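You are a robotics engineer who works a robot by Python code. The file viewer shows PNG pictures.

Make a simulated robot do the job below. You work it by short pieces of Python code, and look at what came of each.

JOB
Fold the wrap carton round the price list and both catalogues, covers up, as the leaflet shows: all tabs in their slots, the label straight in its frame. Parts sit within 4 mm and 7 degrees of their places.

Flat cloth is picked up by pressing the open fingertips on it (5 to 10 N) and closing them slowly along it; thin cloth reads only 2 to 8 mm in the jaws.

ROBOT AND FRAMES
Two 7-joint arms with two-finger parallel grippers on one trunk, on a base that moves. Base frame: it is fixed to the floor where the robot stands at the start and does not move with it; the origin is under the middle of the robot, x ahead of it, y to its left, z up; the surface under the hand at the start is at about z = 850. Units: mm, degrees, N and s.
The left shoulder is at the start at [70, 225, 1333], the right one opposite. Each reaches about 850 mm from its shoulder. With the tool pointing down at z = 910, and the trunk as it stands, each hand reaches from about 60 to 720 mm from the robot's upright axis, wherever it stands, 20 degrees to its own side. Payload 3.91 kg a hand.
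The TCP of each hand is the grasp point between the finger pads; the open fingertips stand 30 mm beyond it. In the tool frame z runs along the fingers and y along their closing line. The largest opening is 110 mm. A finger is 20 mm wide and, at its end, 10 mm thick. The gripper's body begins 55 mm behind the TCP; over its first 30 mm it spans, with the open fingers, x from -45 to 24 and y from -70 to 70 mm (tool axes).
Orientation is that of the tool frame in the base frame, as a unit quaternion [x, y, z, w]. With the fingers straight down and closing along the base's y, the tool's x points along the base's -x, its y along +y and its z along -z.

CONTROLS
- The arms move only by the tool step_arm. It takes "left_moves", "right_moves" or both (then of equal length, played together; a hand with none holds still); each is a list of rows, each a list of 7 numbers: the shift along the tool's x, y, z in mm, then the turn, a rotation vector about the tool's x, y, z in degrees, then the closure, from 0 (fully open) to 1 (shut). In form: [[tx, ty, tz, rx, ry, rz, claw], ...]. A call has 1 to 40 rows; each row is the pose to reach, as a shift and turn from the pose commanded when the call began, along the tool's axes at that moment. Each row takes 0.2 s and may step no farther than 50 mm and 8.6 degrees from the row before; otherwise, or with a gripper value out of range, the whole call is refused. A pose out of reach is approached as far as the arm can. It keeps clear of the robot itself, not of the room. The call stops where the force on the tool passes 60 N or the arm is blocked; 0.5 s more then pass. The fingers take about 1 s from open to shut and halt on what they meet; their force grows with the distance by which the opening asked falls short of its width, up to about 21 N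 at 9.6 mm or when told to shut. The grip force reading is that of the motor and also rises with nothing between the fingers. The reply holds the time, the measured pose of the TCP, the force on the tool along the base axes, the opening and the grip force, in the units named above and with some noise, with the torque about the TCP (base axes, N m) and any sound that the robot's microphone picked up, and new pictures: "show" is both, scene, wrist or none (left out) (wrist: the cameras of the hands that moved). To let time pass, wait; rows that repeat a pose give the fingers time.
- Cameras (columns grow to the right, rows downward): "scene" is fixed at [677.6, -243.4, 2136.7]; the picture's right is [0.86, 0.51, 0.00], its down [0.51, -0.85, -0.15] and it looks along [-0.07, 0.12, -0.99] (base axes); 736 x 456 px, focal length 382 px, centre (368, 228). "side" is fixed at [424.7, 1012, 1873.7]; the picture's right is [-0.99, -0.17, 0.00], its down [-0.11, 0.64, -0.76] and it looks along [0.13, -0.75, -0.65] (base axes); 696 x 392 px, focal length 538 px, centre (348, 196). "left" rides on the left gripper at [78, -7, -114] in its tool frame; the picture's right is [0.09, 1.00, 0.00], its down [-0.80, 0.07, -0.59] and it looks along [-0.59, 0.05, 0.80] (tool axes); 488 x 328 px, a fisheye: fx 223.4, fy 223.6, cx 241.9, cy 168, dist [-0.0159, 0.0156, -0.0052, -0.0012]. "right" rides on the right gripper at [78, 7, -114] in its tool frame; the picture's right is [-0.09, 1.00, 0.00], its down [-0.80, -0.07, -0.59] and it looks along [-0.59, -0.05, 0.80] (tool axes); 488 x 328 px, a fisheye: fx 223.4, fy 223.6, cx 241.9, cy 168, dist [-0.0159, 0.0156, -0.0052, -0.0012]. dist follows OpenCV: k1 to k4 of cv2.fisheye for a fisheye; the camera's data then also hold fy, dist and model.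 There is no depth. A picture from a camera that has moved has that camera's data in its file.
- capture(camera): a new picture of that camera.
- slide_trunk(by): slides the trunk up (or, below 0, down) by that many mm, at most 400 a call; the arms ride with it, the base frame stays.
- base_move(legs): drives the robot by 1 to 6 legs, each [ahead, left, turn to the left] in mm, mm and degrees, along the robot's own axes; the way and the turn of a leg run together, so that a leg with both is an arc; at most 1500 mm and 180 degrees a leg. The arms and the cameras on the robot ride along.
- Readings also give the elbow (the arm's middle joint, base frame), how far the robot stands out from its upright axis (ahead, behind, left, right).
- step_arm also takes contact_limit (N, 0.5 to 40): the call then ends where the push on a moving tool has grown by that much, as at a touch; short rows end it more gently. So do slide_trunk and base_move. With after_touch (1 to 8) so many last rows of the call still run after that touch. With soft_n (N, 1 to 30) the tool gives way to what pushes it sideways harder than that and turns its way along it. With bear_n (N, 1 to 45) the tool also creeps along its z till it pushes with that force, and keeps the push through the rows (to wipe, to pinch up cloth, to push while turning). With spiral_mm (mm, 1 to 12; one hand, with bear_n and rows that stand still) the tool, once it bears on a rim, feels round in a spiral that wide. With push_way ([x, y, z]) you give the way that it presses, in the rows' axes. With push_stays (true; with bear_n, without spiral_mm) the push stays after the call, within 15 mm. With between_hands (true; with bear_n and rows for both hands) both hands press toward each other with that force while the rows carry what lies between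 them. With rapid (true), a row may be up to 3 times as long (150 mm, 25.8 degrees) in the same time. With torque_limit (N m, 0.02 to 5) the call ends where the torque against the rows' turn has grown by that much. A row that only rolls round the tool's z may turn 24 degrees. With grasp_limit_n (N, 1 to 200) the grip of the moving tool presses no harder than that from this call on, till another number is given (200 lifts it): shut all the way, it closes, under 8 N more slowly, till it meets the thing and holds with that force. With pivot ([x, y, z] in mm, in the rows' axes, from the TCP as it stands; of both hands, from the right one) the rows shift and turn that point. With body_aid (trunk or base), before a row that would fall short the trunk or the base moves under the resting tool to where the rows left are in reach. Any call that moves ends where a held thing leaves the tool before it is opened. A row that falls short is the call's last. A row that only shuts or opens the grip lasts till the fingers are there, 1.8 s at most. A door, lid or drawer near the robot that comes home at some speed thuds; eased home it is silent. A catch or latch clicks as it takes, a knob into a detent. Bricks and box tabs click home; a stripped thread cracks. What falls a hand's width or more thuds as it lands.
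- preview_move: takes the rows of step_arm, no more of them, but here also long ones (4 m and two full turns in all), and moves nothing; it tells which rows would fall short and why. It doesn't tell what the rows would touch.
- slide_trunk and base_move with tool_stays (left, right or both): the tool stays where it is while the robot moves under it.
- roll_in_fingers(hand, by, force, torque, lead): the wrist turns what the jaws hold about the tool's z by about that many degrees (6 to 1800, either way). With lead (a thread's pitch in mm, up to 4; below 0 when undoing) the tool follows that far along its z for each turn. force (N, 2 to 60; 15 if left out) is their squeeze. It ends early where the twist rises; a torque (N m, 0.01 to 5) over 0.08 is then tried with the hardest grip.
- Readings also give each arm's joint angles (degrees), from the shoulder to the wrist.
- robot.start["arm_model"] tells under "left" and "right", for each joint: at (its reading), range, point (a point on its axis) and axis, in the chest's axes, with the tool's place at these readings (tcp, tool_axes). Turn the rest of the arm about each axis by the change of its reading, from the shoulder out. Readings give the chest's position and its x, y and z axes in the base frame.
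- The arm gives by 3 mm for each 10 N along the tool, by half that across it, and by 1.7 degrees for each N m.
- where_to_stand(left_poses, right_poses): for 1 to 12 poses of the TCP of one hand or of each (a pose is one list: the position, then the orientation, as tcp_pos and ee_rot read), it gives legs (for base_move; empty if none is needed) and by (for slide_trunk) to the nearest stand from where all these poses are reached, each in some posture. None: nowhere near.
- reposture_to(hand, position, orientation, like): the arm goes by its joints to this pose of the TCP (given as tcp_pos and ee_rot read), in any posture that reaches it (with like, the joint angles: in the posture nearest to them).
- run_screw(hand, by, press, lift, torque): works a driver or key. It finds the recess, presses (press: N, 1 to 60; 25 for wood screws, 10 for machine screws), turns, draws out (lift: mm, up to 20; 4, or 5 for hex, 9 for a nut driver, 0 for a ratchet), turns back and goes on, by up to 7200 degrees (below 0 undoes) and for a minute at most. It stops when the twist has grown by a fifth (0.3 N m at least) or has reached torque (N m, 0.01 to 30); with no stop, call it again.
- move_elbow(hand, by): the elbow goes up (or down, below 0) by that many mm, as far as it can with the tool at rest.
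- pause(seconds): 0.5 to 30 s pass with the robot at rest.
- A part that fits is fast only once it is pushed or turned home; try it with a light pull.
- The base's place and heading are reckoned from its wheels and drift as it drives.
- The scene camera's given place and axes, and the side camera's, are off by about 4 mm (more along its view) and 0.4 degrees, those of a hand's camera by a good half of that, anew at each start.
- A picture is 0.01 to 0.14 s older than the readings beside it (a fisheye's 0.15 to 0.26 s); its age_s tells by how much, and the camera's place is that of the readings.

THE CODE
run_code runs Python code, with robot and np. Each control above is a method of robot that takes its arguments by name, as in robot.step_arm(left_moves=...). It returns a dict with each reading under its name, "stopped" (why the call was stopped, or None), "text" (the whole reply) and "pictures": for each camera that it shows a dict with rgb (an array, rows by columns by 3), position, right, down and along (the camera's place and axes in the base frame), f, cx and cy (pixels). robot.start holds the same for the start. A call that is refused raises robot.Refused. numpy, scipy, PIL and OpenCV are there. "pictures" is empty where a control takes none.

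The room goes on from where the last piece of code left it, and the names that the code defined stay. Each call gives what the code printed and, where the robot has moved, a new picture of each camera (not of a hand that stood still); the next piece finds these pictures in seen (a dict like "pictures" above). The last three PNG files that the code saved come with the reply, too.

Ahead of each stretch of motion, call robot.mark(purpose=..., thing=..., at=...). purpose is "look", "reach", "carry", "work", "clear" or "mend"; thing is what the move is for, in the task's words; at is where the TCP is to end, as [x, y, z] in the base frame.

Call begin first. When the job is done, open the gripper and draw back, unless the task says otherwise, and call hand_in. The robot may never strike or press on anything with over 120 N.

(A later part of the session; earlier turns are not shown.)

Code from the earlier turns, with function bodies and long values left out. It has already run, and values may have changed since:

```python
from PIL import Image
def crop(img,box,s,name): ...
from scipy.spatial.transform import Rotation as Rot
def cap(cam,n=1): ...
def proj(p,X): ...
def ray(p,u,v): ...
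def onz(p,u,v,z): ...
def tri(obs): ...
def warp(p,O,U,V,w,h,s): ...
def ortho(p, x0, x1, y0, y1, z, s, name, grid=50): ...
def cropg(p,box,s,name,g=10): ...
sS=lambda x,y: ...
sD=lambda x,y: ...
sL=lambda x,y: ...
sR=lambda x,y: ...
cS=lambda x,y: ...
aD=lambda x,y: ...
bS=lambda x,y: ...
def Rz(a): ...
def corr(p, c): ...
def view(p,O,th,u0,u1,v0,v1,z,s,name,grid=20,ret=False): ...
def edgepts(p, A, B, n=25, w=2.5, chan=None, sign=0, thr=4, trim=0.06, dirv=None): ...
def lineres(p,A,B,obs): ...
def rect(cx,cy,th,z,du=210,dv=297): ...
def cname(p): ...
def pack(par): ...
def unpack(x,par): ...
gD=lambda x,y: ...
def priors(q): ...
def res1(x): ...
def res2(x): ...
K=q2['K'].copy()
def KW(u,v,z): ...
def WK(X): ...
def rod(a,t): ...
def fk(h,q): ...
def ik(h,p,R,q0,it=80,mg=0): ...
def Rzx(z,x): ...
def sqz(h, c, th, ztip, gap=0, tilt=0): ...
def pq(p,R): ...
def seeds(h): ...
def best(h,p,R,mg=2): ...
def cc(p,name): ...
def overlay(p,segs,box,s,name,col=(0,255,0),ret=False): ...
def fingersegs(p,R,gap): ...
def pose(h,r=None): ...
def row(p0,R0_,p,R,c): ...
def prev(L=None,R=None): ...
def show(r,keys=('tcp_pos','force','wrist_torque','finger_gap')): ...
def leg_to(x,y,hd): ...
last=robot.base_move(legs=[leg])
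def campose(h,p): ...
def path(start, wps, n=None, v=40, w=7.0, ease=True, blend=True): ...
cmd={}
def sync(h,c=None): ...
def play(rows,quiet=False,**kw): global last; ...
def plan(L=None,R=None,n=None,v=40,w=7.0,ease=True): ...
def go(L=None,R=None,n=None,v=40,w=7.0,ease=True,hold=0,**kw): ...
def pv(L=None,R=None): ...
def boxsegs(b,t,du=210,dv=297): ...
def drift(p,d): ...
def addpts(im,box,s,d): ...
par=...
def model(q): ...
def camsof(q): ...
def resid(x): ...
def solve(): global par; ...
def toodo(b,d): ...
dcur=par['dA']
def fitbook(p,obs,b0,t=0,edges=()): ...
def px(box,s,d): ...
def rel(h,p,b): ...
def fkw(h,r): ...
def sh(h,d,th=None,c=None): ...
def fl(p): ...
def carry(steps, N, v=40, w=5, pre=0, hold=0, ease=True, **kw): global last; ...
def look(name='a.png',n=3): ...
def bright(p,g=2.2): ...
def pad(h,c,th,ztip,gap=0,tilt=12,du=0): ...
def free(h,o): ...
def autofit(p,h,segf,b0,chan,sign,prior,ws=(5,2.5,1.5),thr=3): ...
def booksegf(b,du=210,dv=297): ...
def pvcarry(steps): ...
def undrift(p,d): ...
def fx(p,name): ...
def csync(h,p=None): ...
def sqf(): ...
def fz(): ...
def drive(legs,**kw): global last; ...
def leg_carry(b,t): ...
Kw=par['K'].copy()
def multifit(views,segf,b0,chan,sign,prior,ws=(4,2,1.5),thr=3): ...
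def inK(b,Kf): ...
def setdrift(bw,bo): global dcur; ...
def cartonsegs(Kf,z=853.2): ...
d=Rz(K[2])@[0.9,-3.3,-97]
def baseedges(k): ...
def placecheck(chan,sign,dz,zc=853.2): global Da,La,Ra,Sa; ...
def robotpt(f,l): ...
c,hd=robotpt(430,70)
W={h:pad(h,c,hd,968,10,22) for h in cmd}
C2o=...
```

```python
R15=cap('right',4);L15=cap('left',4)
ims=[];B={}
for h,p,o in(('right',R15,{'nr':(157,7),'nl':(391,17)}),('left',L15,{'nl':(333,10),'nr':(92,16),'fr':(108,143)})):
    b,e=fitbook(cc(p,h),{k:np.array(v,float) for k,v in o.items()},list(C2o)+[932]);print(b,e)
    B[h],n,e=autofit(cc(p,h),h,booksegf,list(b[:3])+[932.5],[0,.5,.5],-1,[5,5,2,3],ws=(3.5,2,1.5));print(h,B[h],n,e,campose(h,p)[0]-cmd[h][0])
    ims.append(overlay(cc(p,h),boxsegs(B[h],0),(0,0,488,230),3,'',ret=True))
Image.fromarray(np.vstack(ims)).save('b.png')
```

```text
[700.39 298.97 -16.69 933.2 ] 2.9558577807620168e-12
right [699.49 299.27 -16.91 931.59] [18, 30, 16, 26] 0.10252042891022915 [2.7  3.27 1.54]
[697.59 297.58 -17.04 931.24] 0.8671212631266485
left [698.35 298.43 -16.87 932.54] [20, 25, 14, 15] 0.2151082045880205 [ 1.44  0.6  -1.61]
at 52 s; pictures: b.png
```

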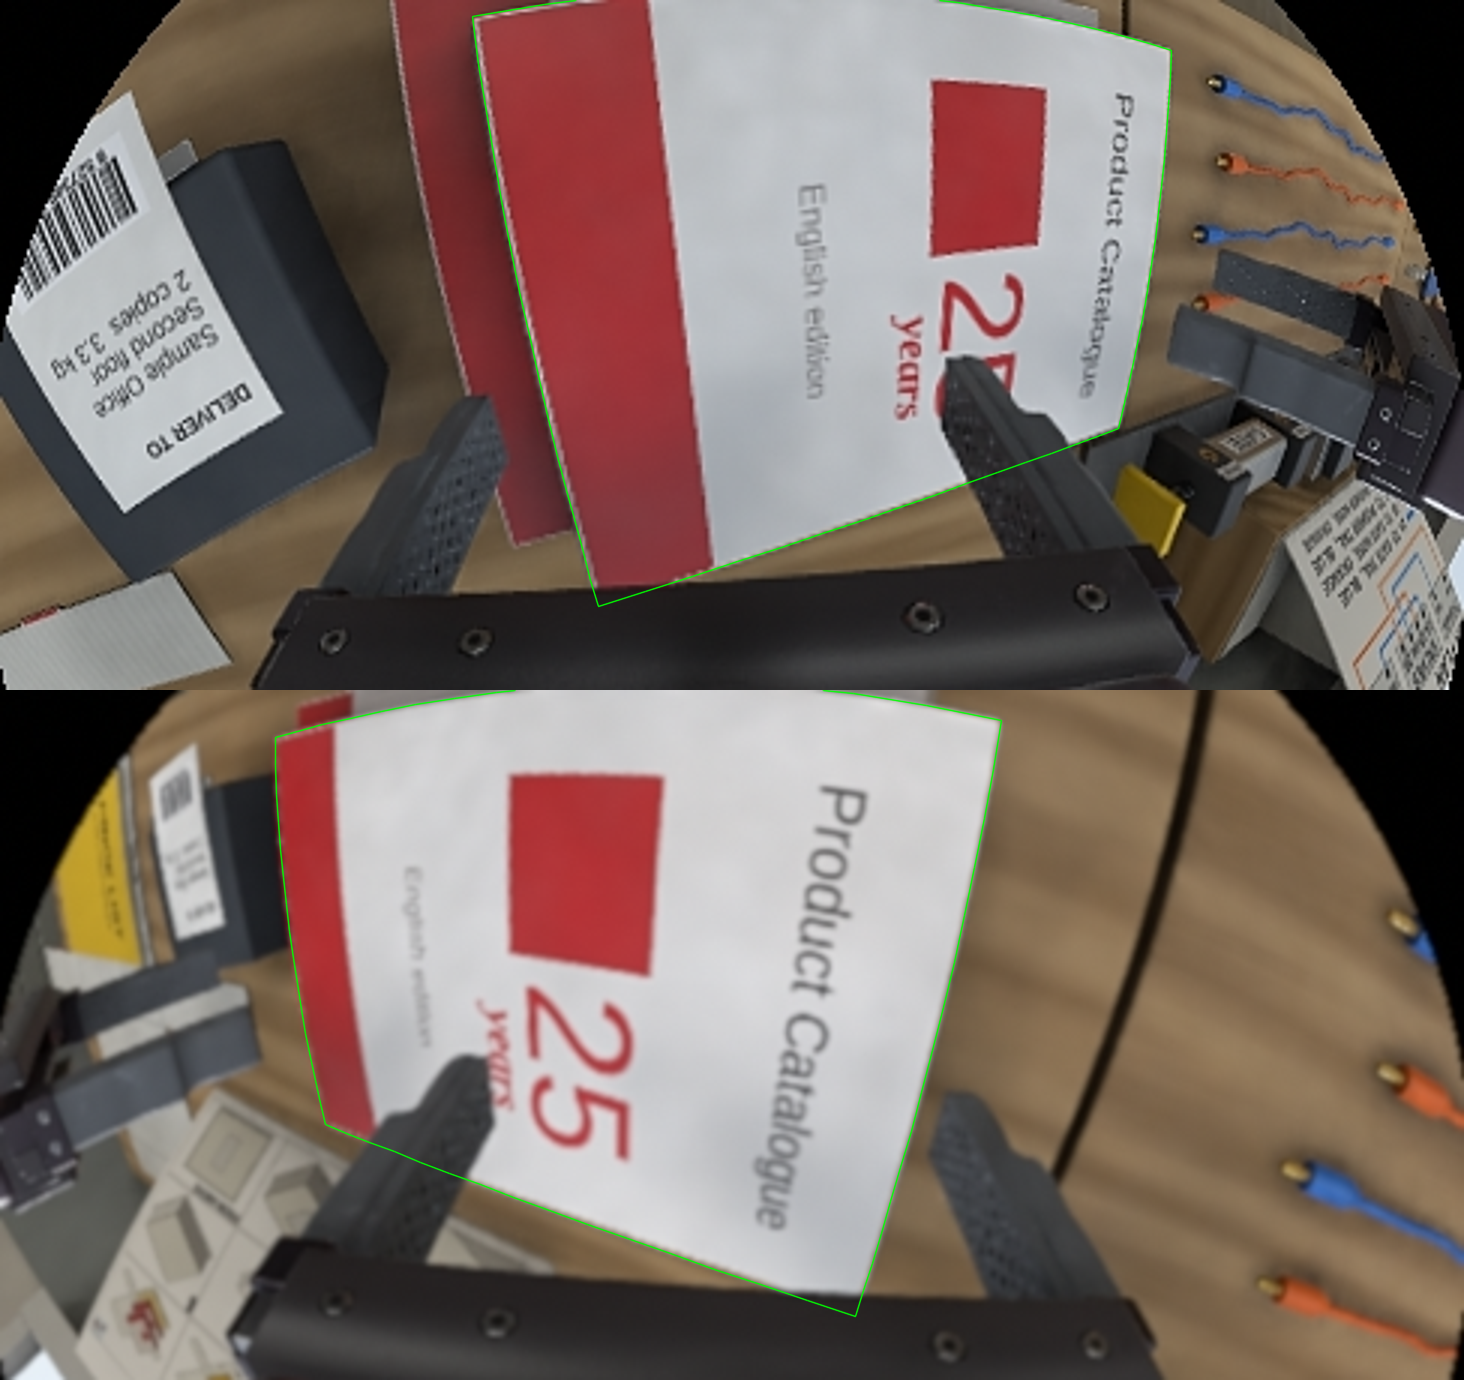

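```python
csync('left',L15);csync('right',R15)
th=(B['left'][2]+B['right'][2])/2
setdrift(par['C2'],(B['left']+B['right'])/2)
W={h:[pad(h,B[h],th,940,7,22),pad(h,B[h],th,B[h][3]-17,1.5,22)] for h in B}
robot.mark(purpose='reach',thing='catalogue',at=fl(W['right'][-1][0]))
go(W['left'],W['right'],v=16)
carry([([0,0,0],0)],30,hold=4,ease=False)
R16=cap('right',2);L16=cap('left',2)
if sqf()[0]>22:
    robot.mark(purpose='carry',thing='catalogue',at=fl(sh('right',[0,0,46])[0]))
    carry([([0,0,10],0)],30,v=4)
    print('weight',fz())
R17,L17=look()
Image.fromarray(np.vstack([np.hstack([R16['rgb'],R17['rgb']]),np.hstack([L16['rgb'],L17['rgb']])])).resize((1464,984)).save('b.png')
```

```text
drift [-10.28  -0.88  -0.6 ] K [ 554.19 -410.39  -17.65  853.53]
left meas-cmd K [ 0.64 -1.28 -0.16] rot [0.33 0.05 0.6 ]
right meas-cmd K [-1.04 -2.21 -0.91] rot [-0.21 -0.08  0.25]
t 54.5 stopped: None | base [263.1, 348.3, -16.7] chest [268.0, 347.5, 1335.0]
left K [-78.33 828.12 963.8 ] F [-0.49  0.89  0.1 ] T [-0.02, 0.0, -0.02] gap 110.0 gf 0.0 q [70.3, 60.1, -89.0, 107.2, -61.8, 1.3, 133.9]
right K [-76.26 607.88 962.1 ] F [-1.59 -2.92 -0.4 ] T [-0.07, 0.06, -0.04] gap 110.0 gf 0.0 q [68.0, 37.6, -86.7, 102.9, -63.8, -8.8, 148.9]
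{"left joints allow a turn about the tool's z of": [320.0, -40.0], "right joints allow a turn about the tool's z of": [30.0, -340.0]}
left meas-cmd K [ 1.64 -6.74 -0.86] rot [3.14 0.12 0.44]
right meas-cmd K [-0.01  1.48 -2.11] rot [-3.49 -0.07 -0.13]
t 55.8 stopped: None | base [263.1, 348.3, -16.7] chest [268.5, 347.5, 1334.9]
left K [-77.32 822.67 963.1 ] F [ 1.05 26.05 -2.6 ] T [1.03, -0.37, -0.16] gap 110.1 gf 0.1 q [70.8, 57.7, -89.1, 107.0, -64.2, -1.4, 135.9]
right K [-75.23 611.57 960.9 ] F [ -0.99 -28.23  -1.3 ] T [-1.21, 0.39, 0.07] gap 110.1 gf 0.0 q [69.0, 34.3, -87.2, 101.5, -66.9, -10.8, 151.7]
{'left_mean force': [5.59, 15.47, -0.81], 'right_mean force': [-6.48, -19.02, 0.89], "left joints allow a turn about the tool's z of": [320.0, -40.0], "right joints allow a turn about the tool's z of": [30.0, -350.0]}
left meas-cmd K [ 1.53 -5.41 -2.96] rot [3.54 0.57 0.6 ]
right meas-cmd K [-1.07  2.82 -7.41] rot [-3.39  0.04  0.01]
t 57.1 stopped: None | base [263.1, 348.3, -16.7] chest [271.3, 347.5, 1335.2]
left K [-77.43 824.   971.  ] F [-0.76 30.09 -6.8 ] T [1.06, -0.36, -0.1] gap 110.1 gf 0.1 q [71.6, 57.9, -88.5, 107.8, -65.7, -1.1, 137.0]
right K [-76.29 612.91 965.6 ] F [  1.07 -30.41  -6.5 ] T [-1.05, 0.31, 0.08] gap 110.1 gf 0.1 q [69.4, 34.4, -86.6, 102.2, -67.8, -10.4, 152.5]
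{"left joints allow a turn about the tool's z of": [320.0, -40.0], "right joints allow a turn about the tool's z of": [20.0, -350.0]}
weight -13.3
at 57 s; pictures: scene, right, left, side, a.png, b.png
```

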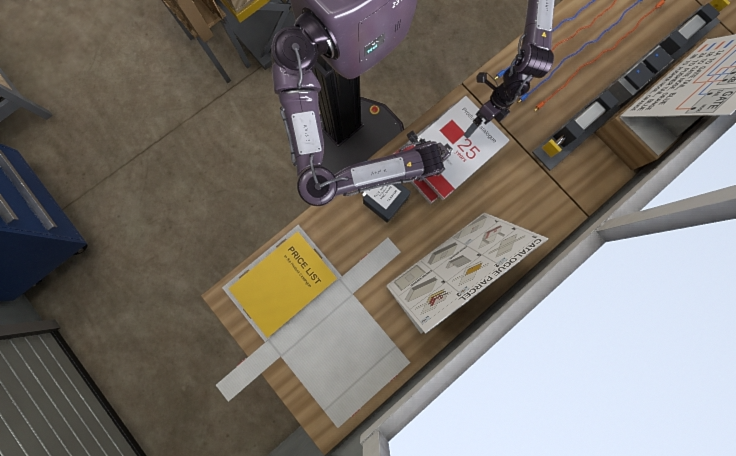

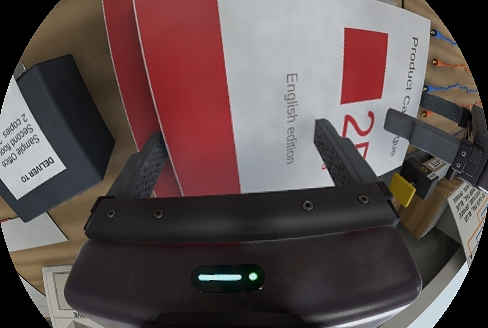

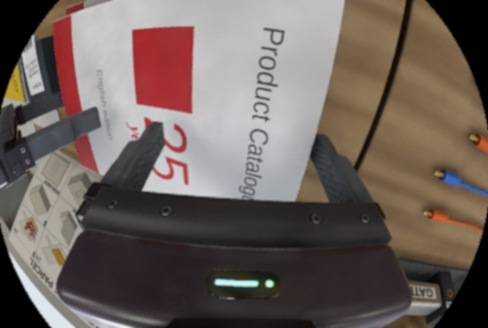

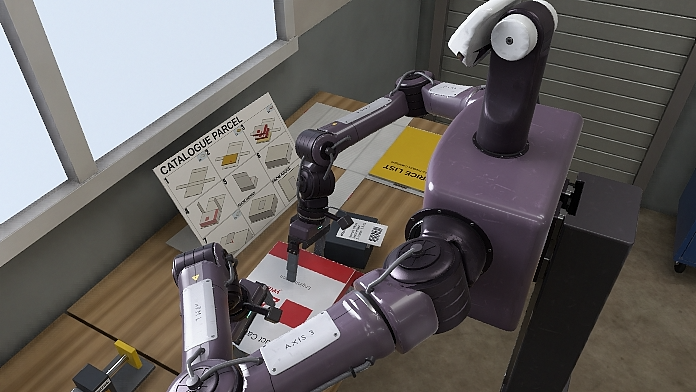

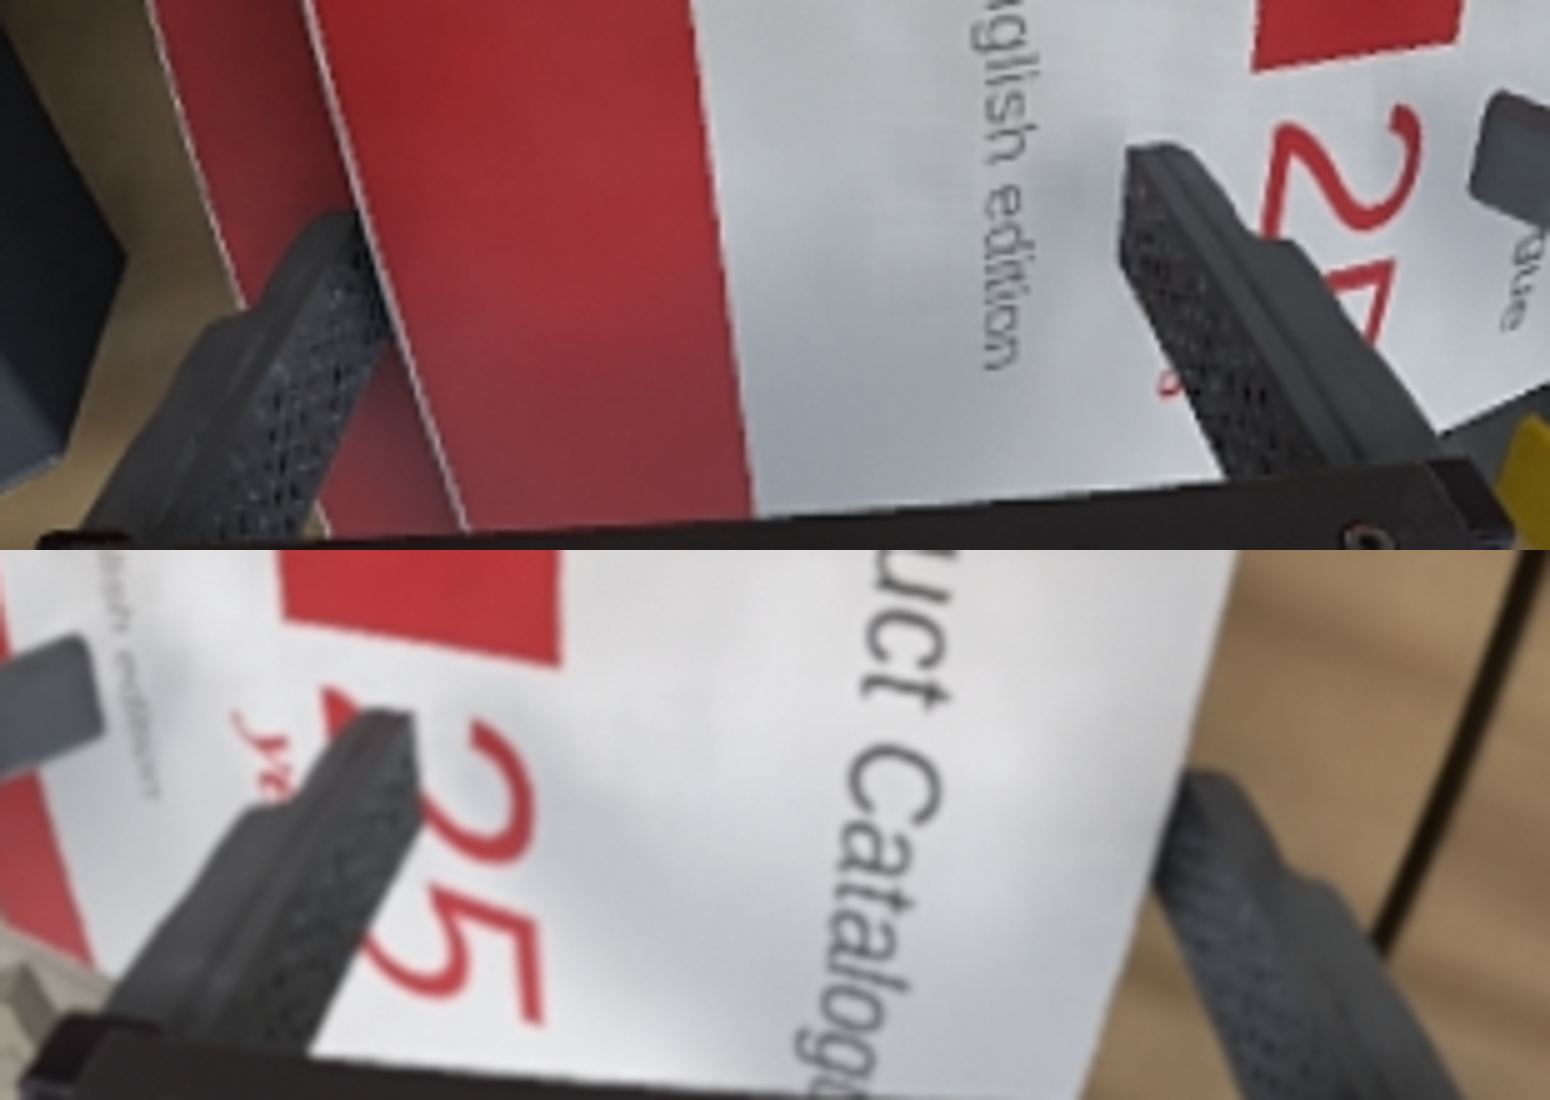

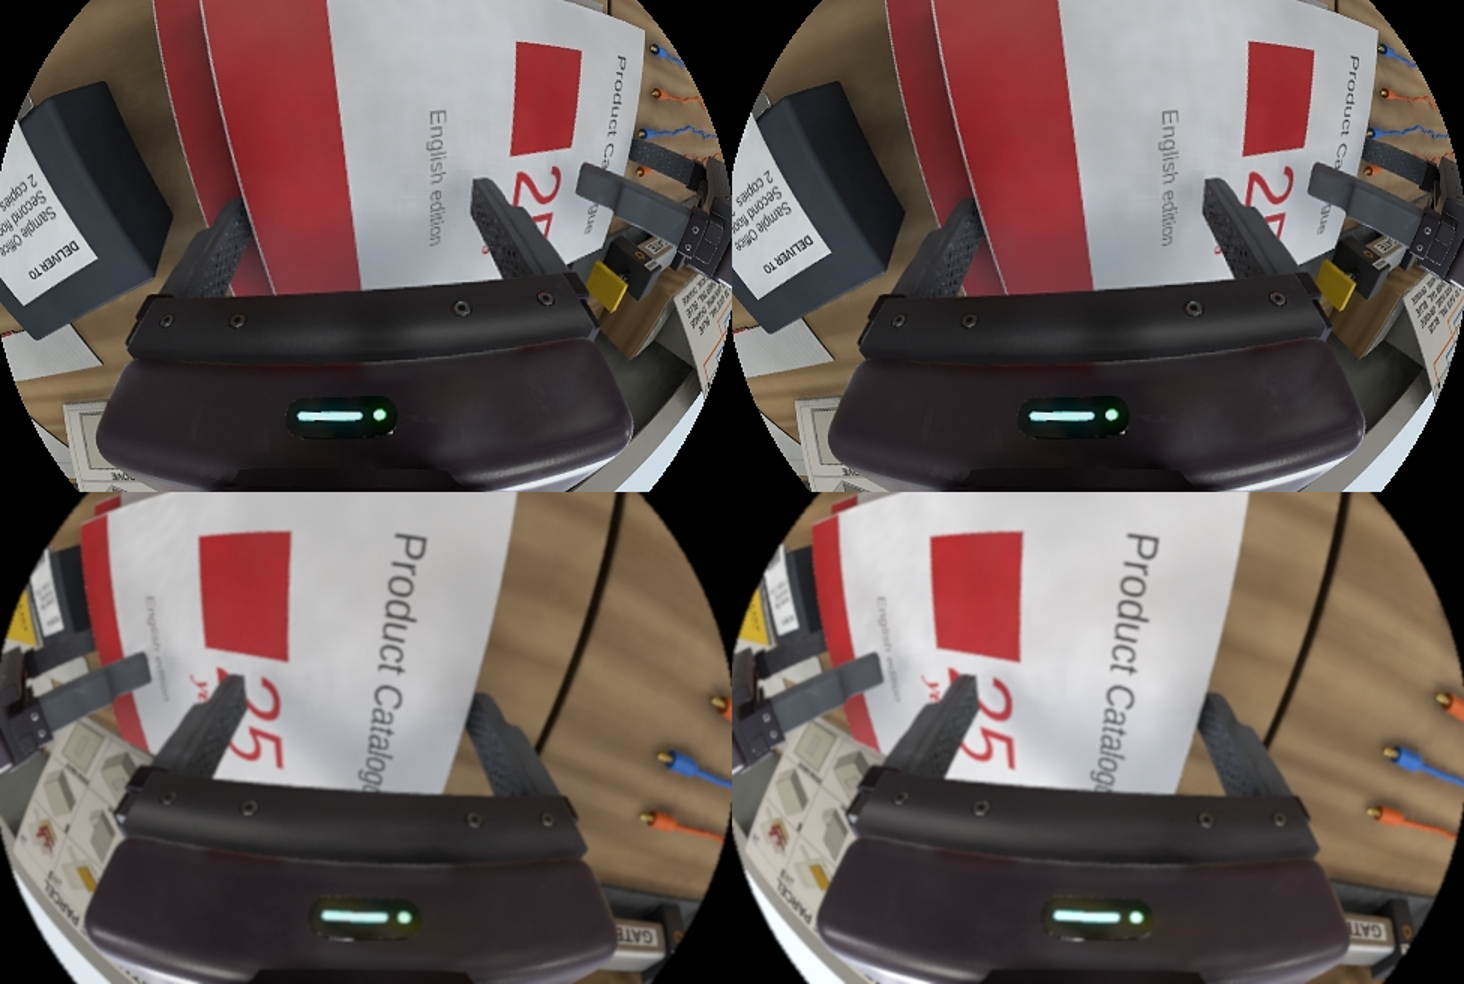

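```python
carry([([0,0,42],0)],30,v=9)
def heldbook(dz=29):
    global Ra,La
    Ra=cap('right',3);La=cap('left',3);pl=campose('left',La)[0];pr=campose('right',Ra)[0];c=(pl+pr)/2;a=np.degrees(np.arctan2(pr[0]-pl[0],pl[1]-pr[1]));o=[]
    for h,p in(('left',La),('right',Ra)):
        r=autofit(cc(p,h),h,booksegf,[c[0],c[1],a,c[2]-dz,0,0],[0,.5,.5],-1,[4,4,1.5,3,1,1],ws=(3.5,2,1.5));print(h,r);o.append(r[0])
    print('mid',c,a);return np.mean(o,0)
bo=heldbook()
if fz()<-11 and bo[3]>972:
    tg=KW(-109.5,0,0);leg=leg_carry(bo,[tg[0],tg[1],K[2]]);print(leg)
    robot.mark(purpose='carry',thing='catalogue',at=fl(KW(-110,-105,1010)))
    drive([leg])
    bo=heldbook();Sa=cap('scene',6);Da=cap('side',6)
    t=np.array([Kw[0],Kw[1],0])+Rz(Kw[2])@[-110,0,0]
    bw,n,e=multifit([(cc(Sa,'scene'),'s'),(cc(Da,'side'),'d')],booksegf,[t[0],t[1],Kw[2],bo[3]],[0,.5,.5],-1,[20,20,3,1],ws=(4,2.5,1.5));print('fixed',bw,n,e,inK(bw,Kw))
    overlay(cc(Da,'side'),cartonsegs(Kw)+boxsegs(bw,0),(330,85,500,215),8,'a.png');overlay(cc(Sa,'scene'),boxsegs(bw,0),(190,210,360,360),7,'b.png')
```

```text
left meas-cmd K [ 0.93 -5.49 -4.16] rot [3.54 0.57 0.6 ]
right meas-cmd K [-0.31  2.75 -6.71] rot [-3.39  0.04  0.01]
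t 58.8 stopped: None | base [263.1, 348.3, -16.7] chest [271.4, 347.5, 1335.2]
left K [ -78.04  823.91 1011.8 ] F [-0.81 30.91 -6.8 ] T [1.11, -0.35, -0.11] gap 110.1 gf 0.3 q [75.1, 59.4, -85.1, 111.4, -71.1, 1.8, 140.5]
right K [ -75.53  612.84 1008.3 ] F [  0.24 -31.09  -6.9 ] T [-1.1, 0.33, 0.07] gap 110.1 gf 0.7 q [72.8, 35.1, -83.1, 105.8, -73.0, -7.6, 156.9]
{"left joints allow a turn about the tool's z of": [320.0, -30.0], "right joints allow a turn about the tool's z of": [20.0, -350.0]}
left (array([697.53, 298.49, -17.05, 980.74,  -1.9 ,  -1.9 ]), [15, 16, 0, 4], np.float64(0.1749944940225061))
right (array([696.83, 297.9 , -16.67, 979.78,   0.55,   0.16]), [13, 24, 7, 15], np.float64(0.09194964354666581))
mid [ 698.33  297.72 1010.57] -16.946876441467204
to stand [-539.46  -77.93    0.  ]
[-38.93416889065675, -712.3368196414875, -0.7895951065112037]
t 63.0 stopped: None | base [29.1, -312.6, -16.9] chest [36.6, -314.4, 1335.5]
left K [ -99.64  115.32 1012.7 ] F [ 0.87 30.92 -6.  ] T [1.05, -0.37, -0.06] gap 110.1 gf 0.4 q [75.1, 59.4, -85.1, 111.4, -71.1, 1.8, 140.5]
right K [-100.63  -95.3  1008.5 ] F [  0.31 -30.33  -6.8 ] T [-1.05, 0.3, 0.11] gap 110.1 gf 0.3 q [72.8, 35.1, -83.2, 105.7, -72.9, -7.6, 156.8]
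stand K [-530.03  -65.99    0.  ] 0.7473264027968902
left (array([ 461.31, -369.46,  -17.65,  982.03,   -0.47,   -0.16]), [15, 15, 0, 0], np.float64(0.12521598611437199))
right (array([ 461.97, -370.91,  -17.14,  980.7 ,    0.7 ,    0.28]), [13, 25, 7, 13], np.float64(0.10105880748359995))
mid [ 462.81 -369.82 1010.87] -17.19347368973018
fixed [ 437.47 -377.12  -18.02  981.44] [[39, 19, 40, 19], [14, 26, 24, 11]] 0.19794756791602047 [-108.54    2.94    0.22]
at 63 s; pictures: scene, right, left, side, a.png, b.png
```

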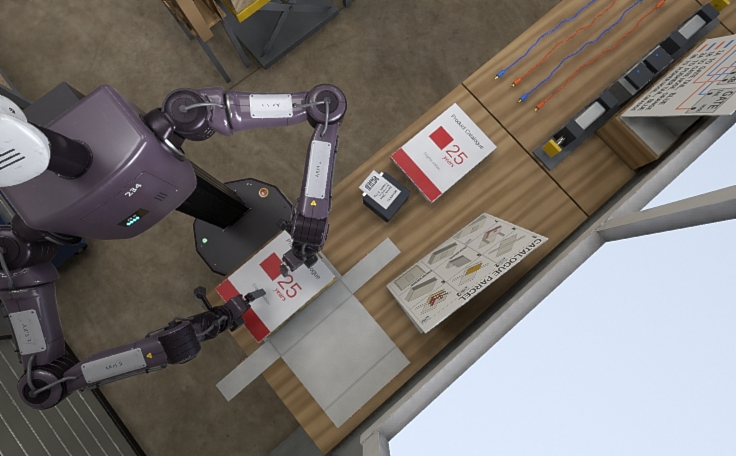

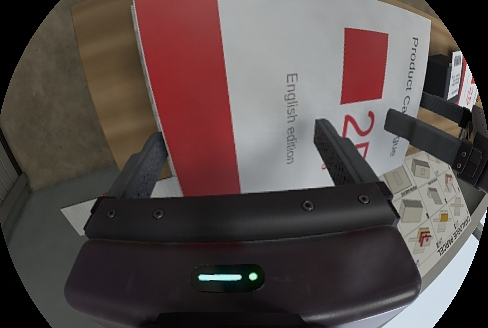

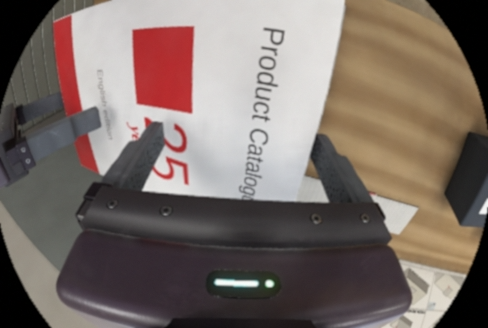

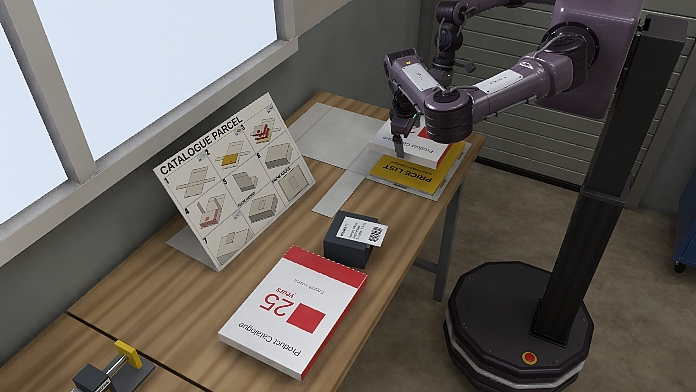

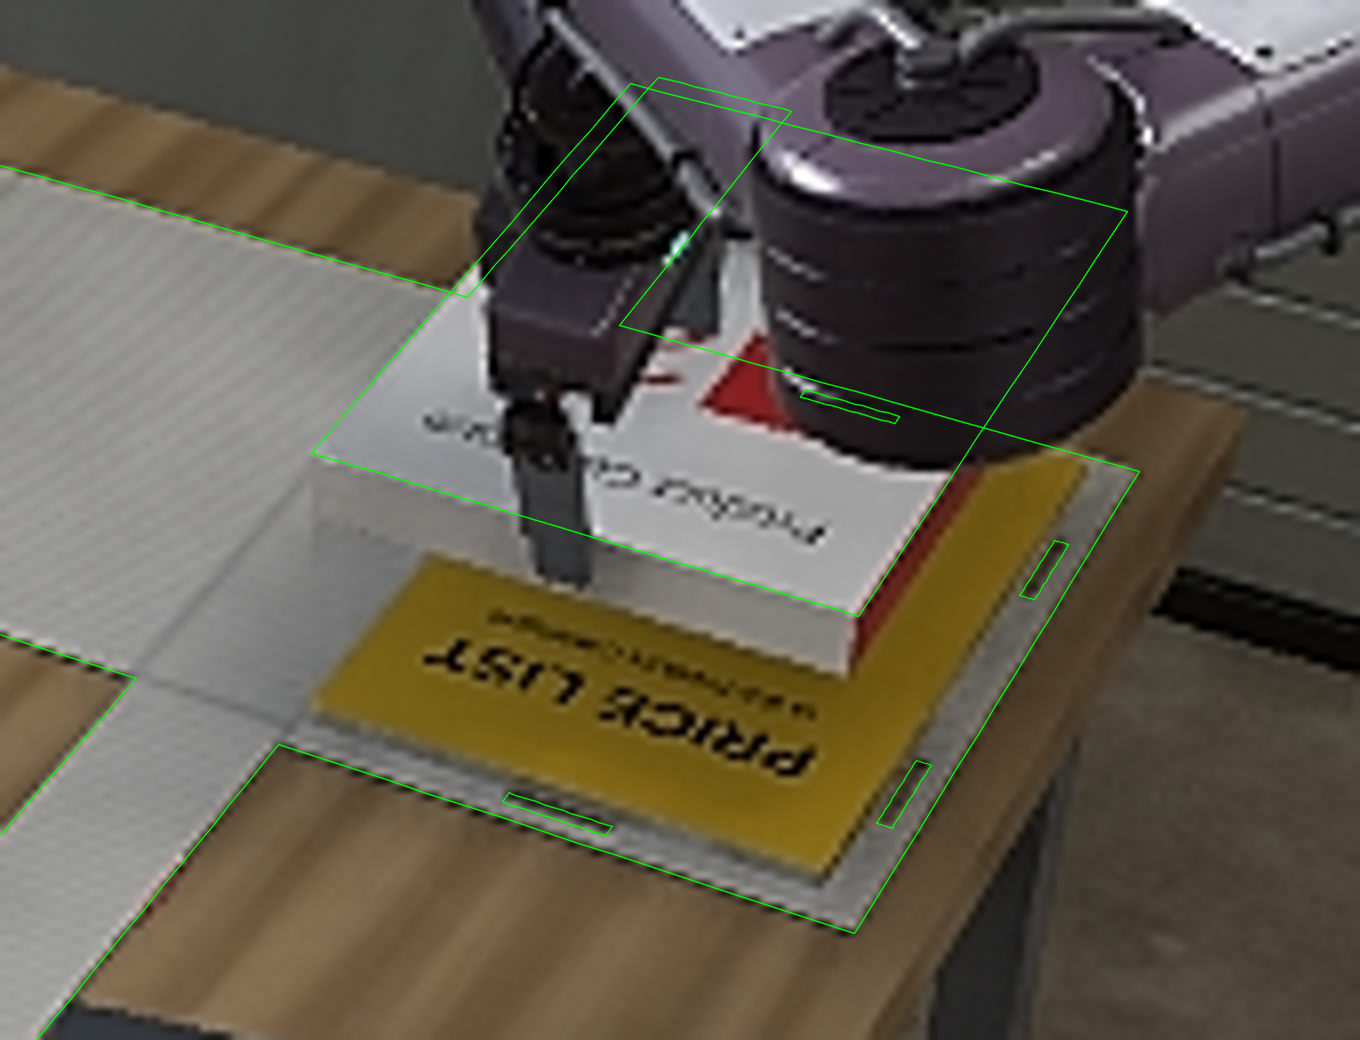

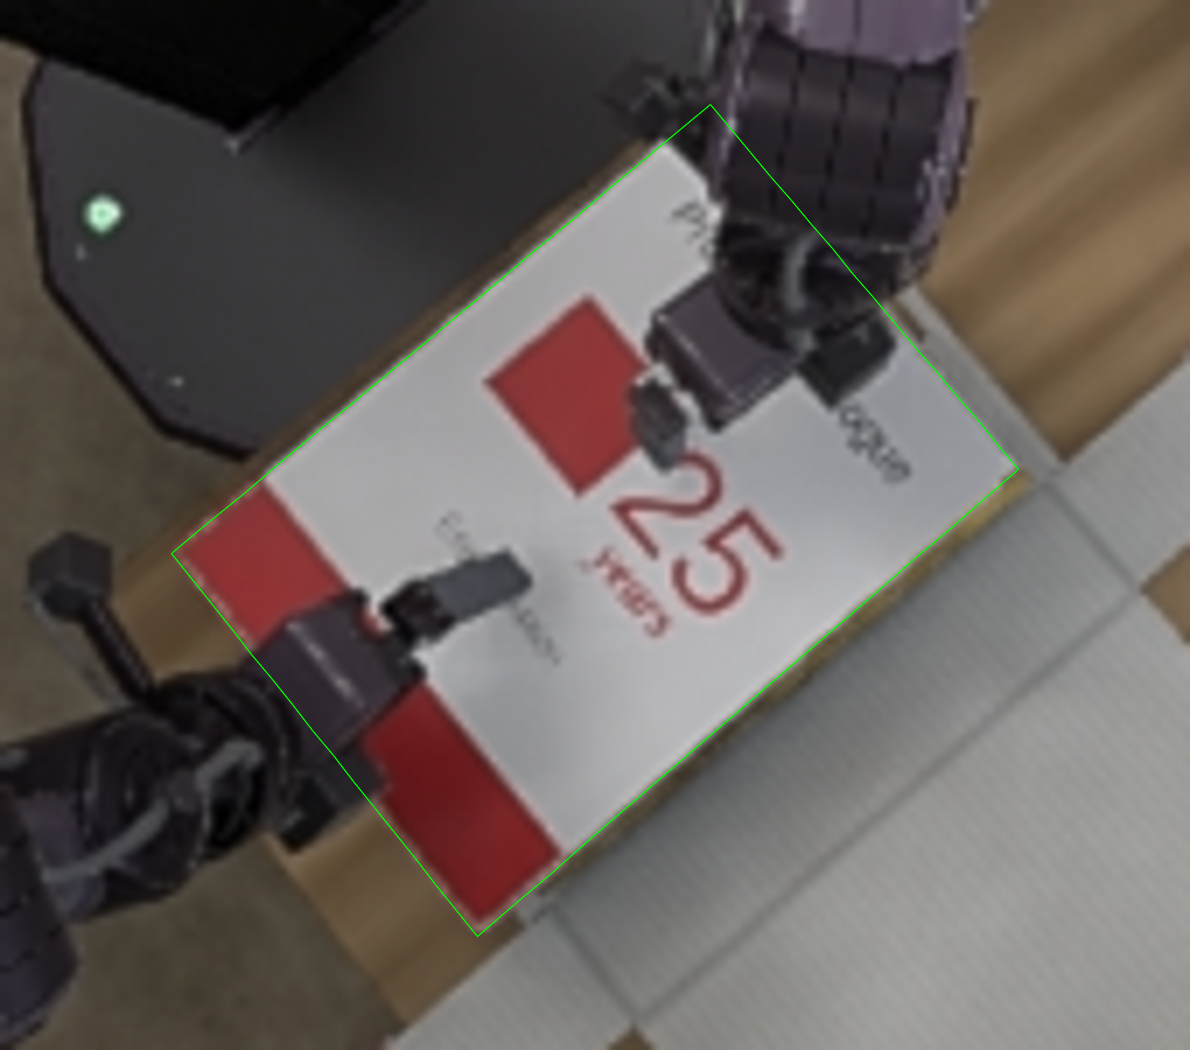

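```python
setdrift(bw,[461.8,-370.2,-17.25])
d=Rz(K[2])@[-1.2,-3.2,-87]
if pvcarry([(d,-0.25)]):
    robot.mark(purpose='carry',thing='catalogue',at=fl(KW(-110,-105,920)))
    carry([(d,-0.25)],27,v=12)
o=placecheck([0,.5,.5],-1,29.5,853.8)
```

```text
drift [-19.35  -4.79  -0.77] K [ 564.45 -405.6   -17.47  853.53]
every row is in reach
left meas-cmd K [  0.94 -11.4   -5.46] rot [3.07 0.57 0.33]
right meas-cmd K [-0.96 -3.47 -6.81] rot [-2.91  0.16 -0.25]
t 65.2 stopped: None | base [29.1, -312.6, -16.9] chest [35.4, -315.4, 1335.1]
left K [-108.66  105.22  923.5 ] F [ 0.29 25.04 -7.1 ] T [0.89, -0.25, -0.06] gap 110.1 gf 0.4 q [65.5, 55.8, -89.1, 103.2, -60.6, -3.8, 132.5]
right K [-109.2  -106.19  921.2 ] F [  0.78 -25.13  -7.4 ] T [-0.9, 0.21, 0.1] gap 110.1 gf 0.6 q [64.0, 34.2, -87.7, 98.0, -62.8, -13.1, 146.2]
{"left joints allow a turn about the tool's z of": [320.0, -40.0], "right joints allow a turn about the tool's z of": [30.0, -350.0]}
right book [ 462.26 -371.48  -17.41  893.93    0.32    0.19] [13, 20, 5, 15] 0.08 carton [ 568.2  -404.73  -17.57  853.74] [1, 2, 3, 0, 2, 12, 1, 0, 0, 0] 0.09 rel [-111.04   -0.29    0.17]
left book [ 457.83 -372.04  -17.83  894.62   -0.39   -5.76] [15, 15, 5, 0] 0.1 carton [ 560.1  -404.6   -17.46  855.6 ] [11, 2, 0, 0, 0, 11, 6, 3, 0, 2] 0.11 rel [-107.32    0.38   -0.38]
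fixed [ 435.66 -381.03  -17.91  893.34] [[36, 18, 39, 24], [28, 27, 23, 6]] 0.13673924668820547 [-109.04   -1.34    0.33]
at 65 s; pictures: scene, right, left, side, b.png, a.png
```

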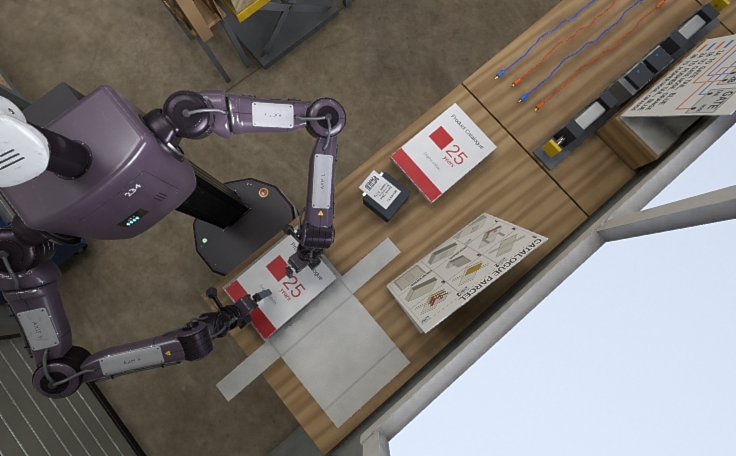

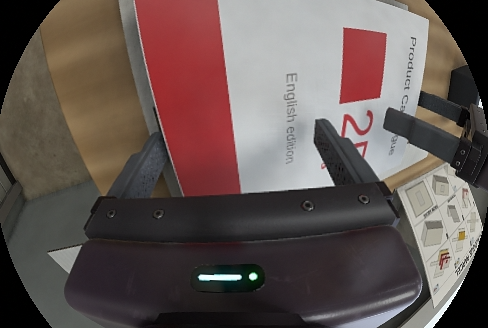

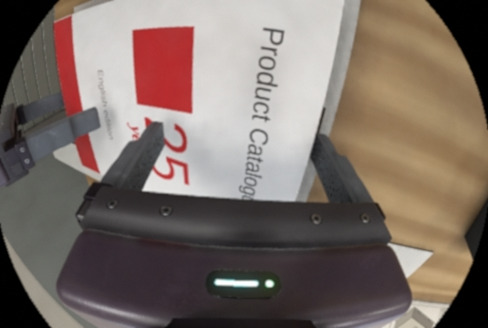

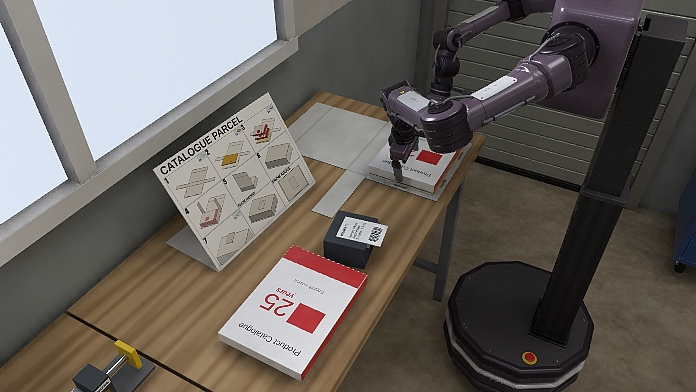

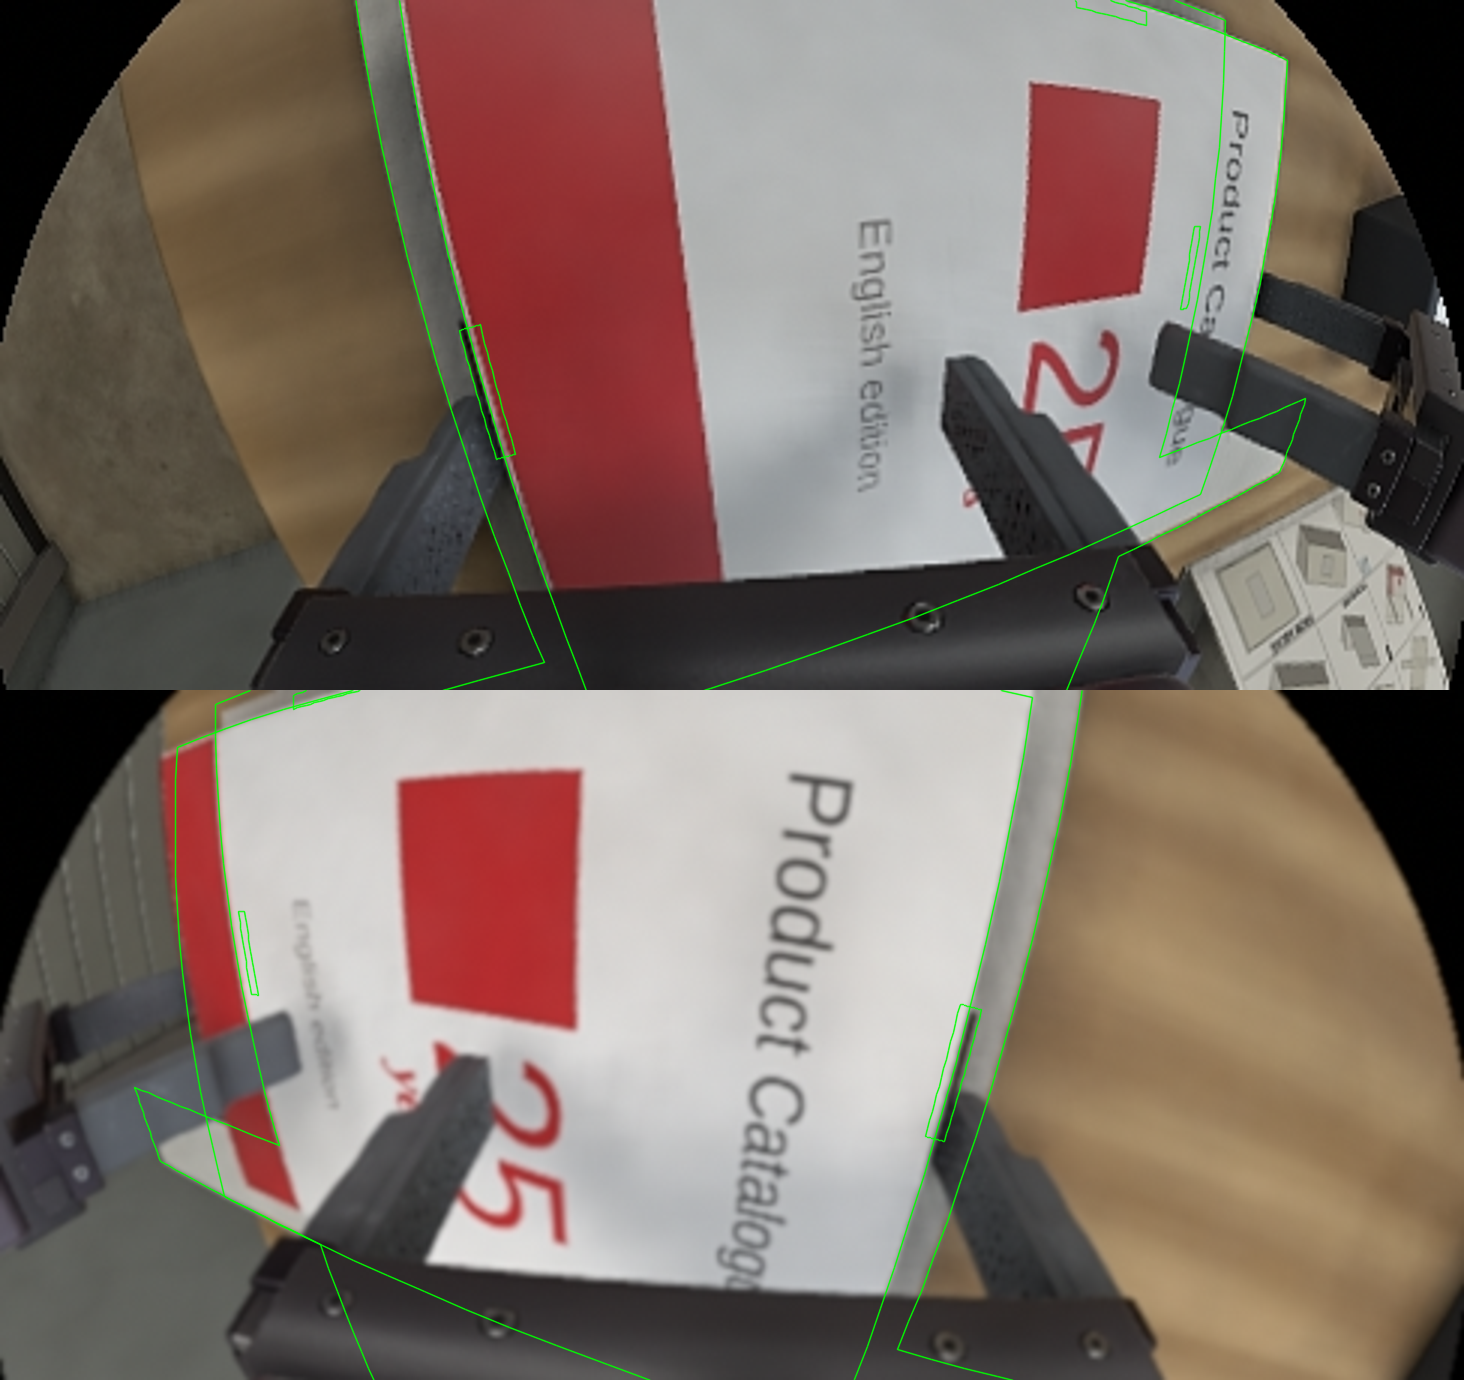

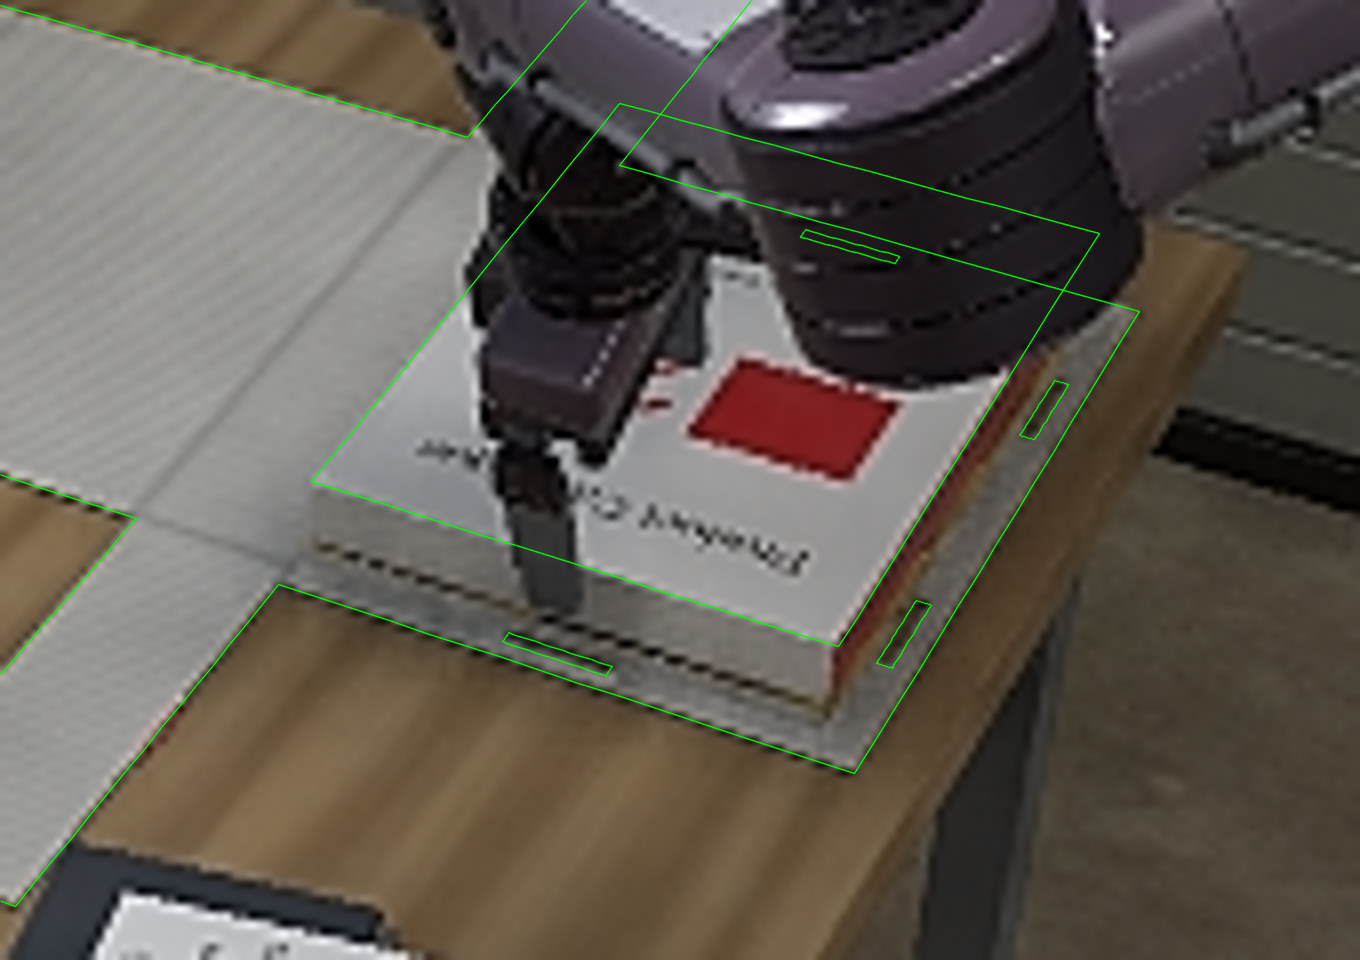

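```python
robot.mark(purpose='carry',thing='catalogue',at=fl(KW(-110,-106,916)))
carry([(Rz(K[2])@[-0.3,0.4,-3],-0.1),(Rz(K[2])@[-0.3,0.4,-6.5],-0.1)],14,v=1.8)
def catsegf(b):
    R=Rz(b[2])
    if len(b)>4: R=R@Rot.from_rotvec(np.radians([b[4],b[5],0])).as_matrix()
    c=np.array([b[0],b[1],b[3]]);T=lambda a,e:c+R@[a,e,0]
    u0,u1,v0,v1,vb=CAT
    return [(T(-105,vb),T(-105,148.5),-R[:,0]),(T(-105,148.5),T(105,148.5),R[:,1]),(T(105,148.5),T(105,vb),R[:,0]),(T(105,vb),T(-105,vb),-R[:,1]),
            (T(u0,v0),T(u0,v1),R[:,0]),(T(u0,v1),T(u1,v1),-R[:,1]),(T(u1,v1),T(u1,v0),-R[:,0]),(T(u1,v0),T(u0,v0),R[:,1])]
for h,p,cs in(('right',R15,[(932,80),(1047,88),(1038,244),(930,257),(650,5),(712,560)]),('left',L15,[(510,84),(663,85),(651,286),(509,263),(335,40),(372,430)])):
    print(h,[inK(list(onz(cc(p,h),x/3,y/3,B[h][3])[:2])+[0],B[h])[:2] for x,y in cs])
```

```text
left meas-cmd K [-0.24 -9.69 -0.16] rot [2.2  0.02 0.16]
right meas-cmd K [-1.74 -4.17 -1.61] rot [-1.67 -0.17 -0.49]
t 66.7 stopped: None | base [29.1, -312.6, -16.9] chest [33.8, -315.4, 1334.5]
left K [-109.95  107.33  922.3 ] F [-0.29 14.9   1.  ] T [0.66, -0.19, -0.09] gap 110.1 gf 0.2 q [64.8, 56.3, -89.0, 102.7, -59.5, -3.0, 131.0]
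right K [-110.47 -106.49  919.9 ] F [ -0.19 -13.38   2.2 ] T [-0.68, 0.24, 0.11] gap 110.0 gf 0.0 q [63.1, 35.2, -87.4, 98.4, -61.3, -13.0, 145.4]
{"left joints allow a turn about the tool's z of": [320.0, -40.0], "right joints allow a turn about the tool's z of": [30.0, -340.0]}
right [array([-74.91,  -2.32]), array([-75.53,  57.03]), array([-8.58, 56.82]), array([-8.15, -2.45]), array([-100.96,  -99.36]), array([ 99.97, -99.63])]
left [array([-74.8 ,  -2.21]), array([-75.21,  55.65]), array([-9.23, 56.2 ]), array([-8.74, -2.68]), array([-101.01,  -99.61]), array([  89.8 , -102.06])]
at 67 s; pictures: scene, side
```

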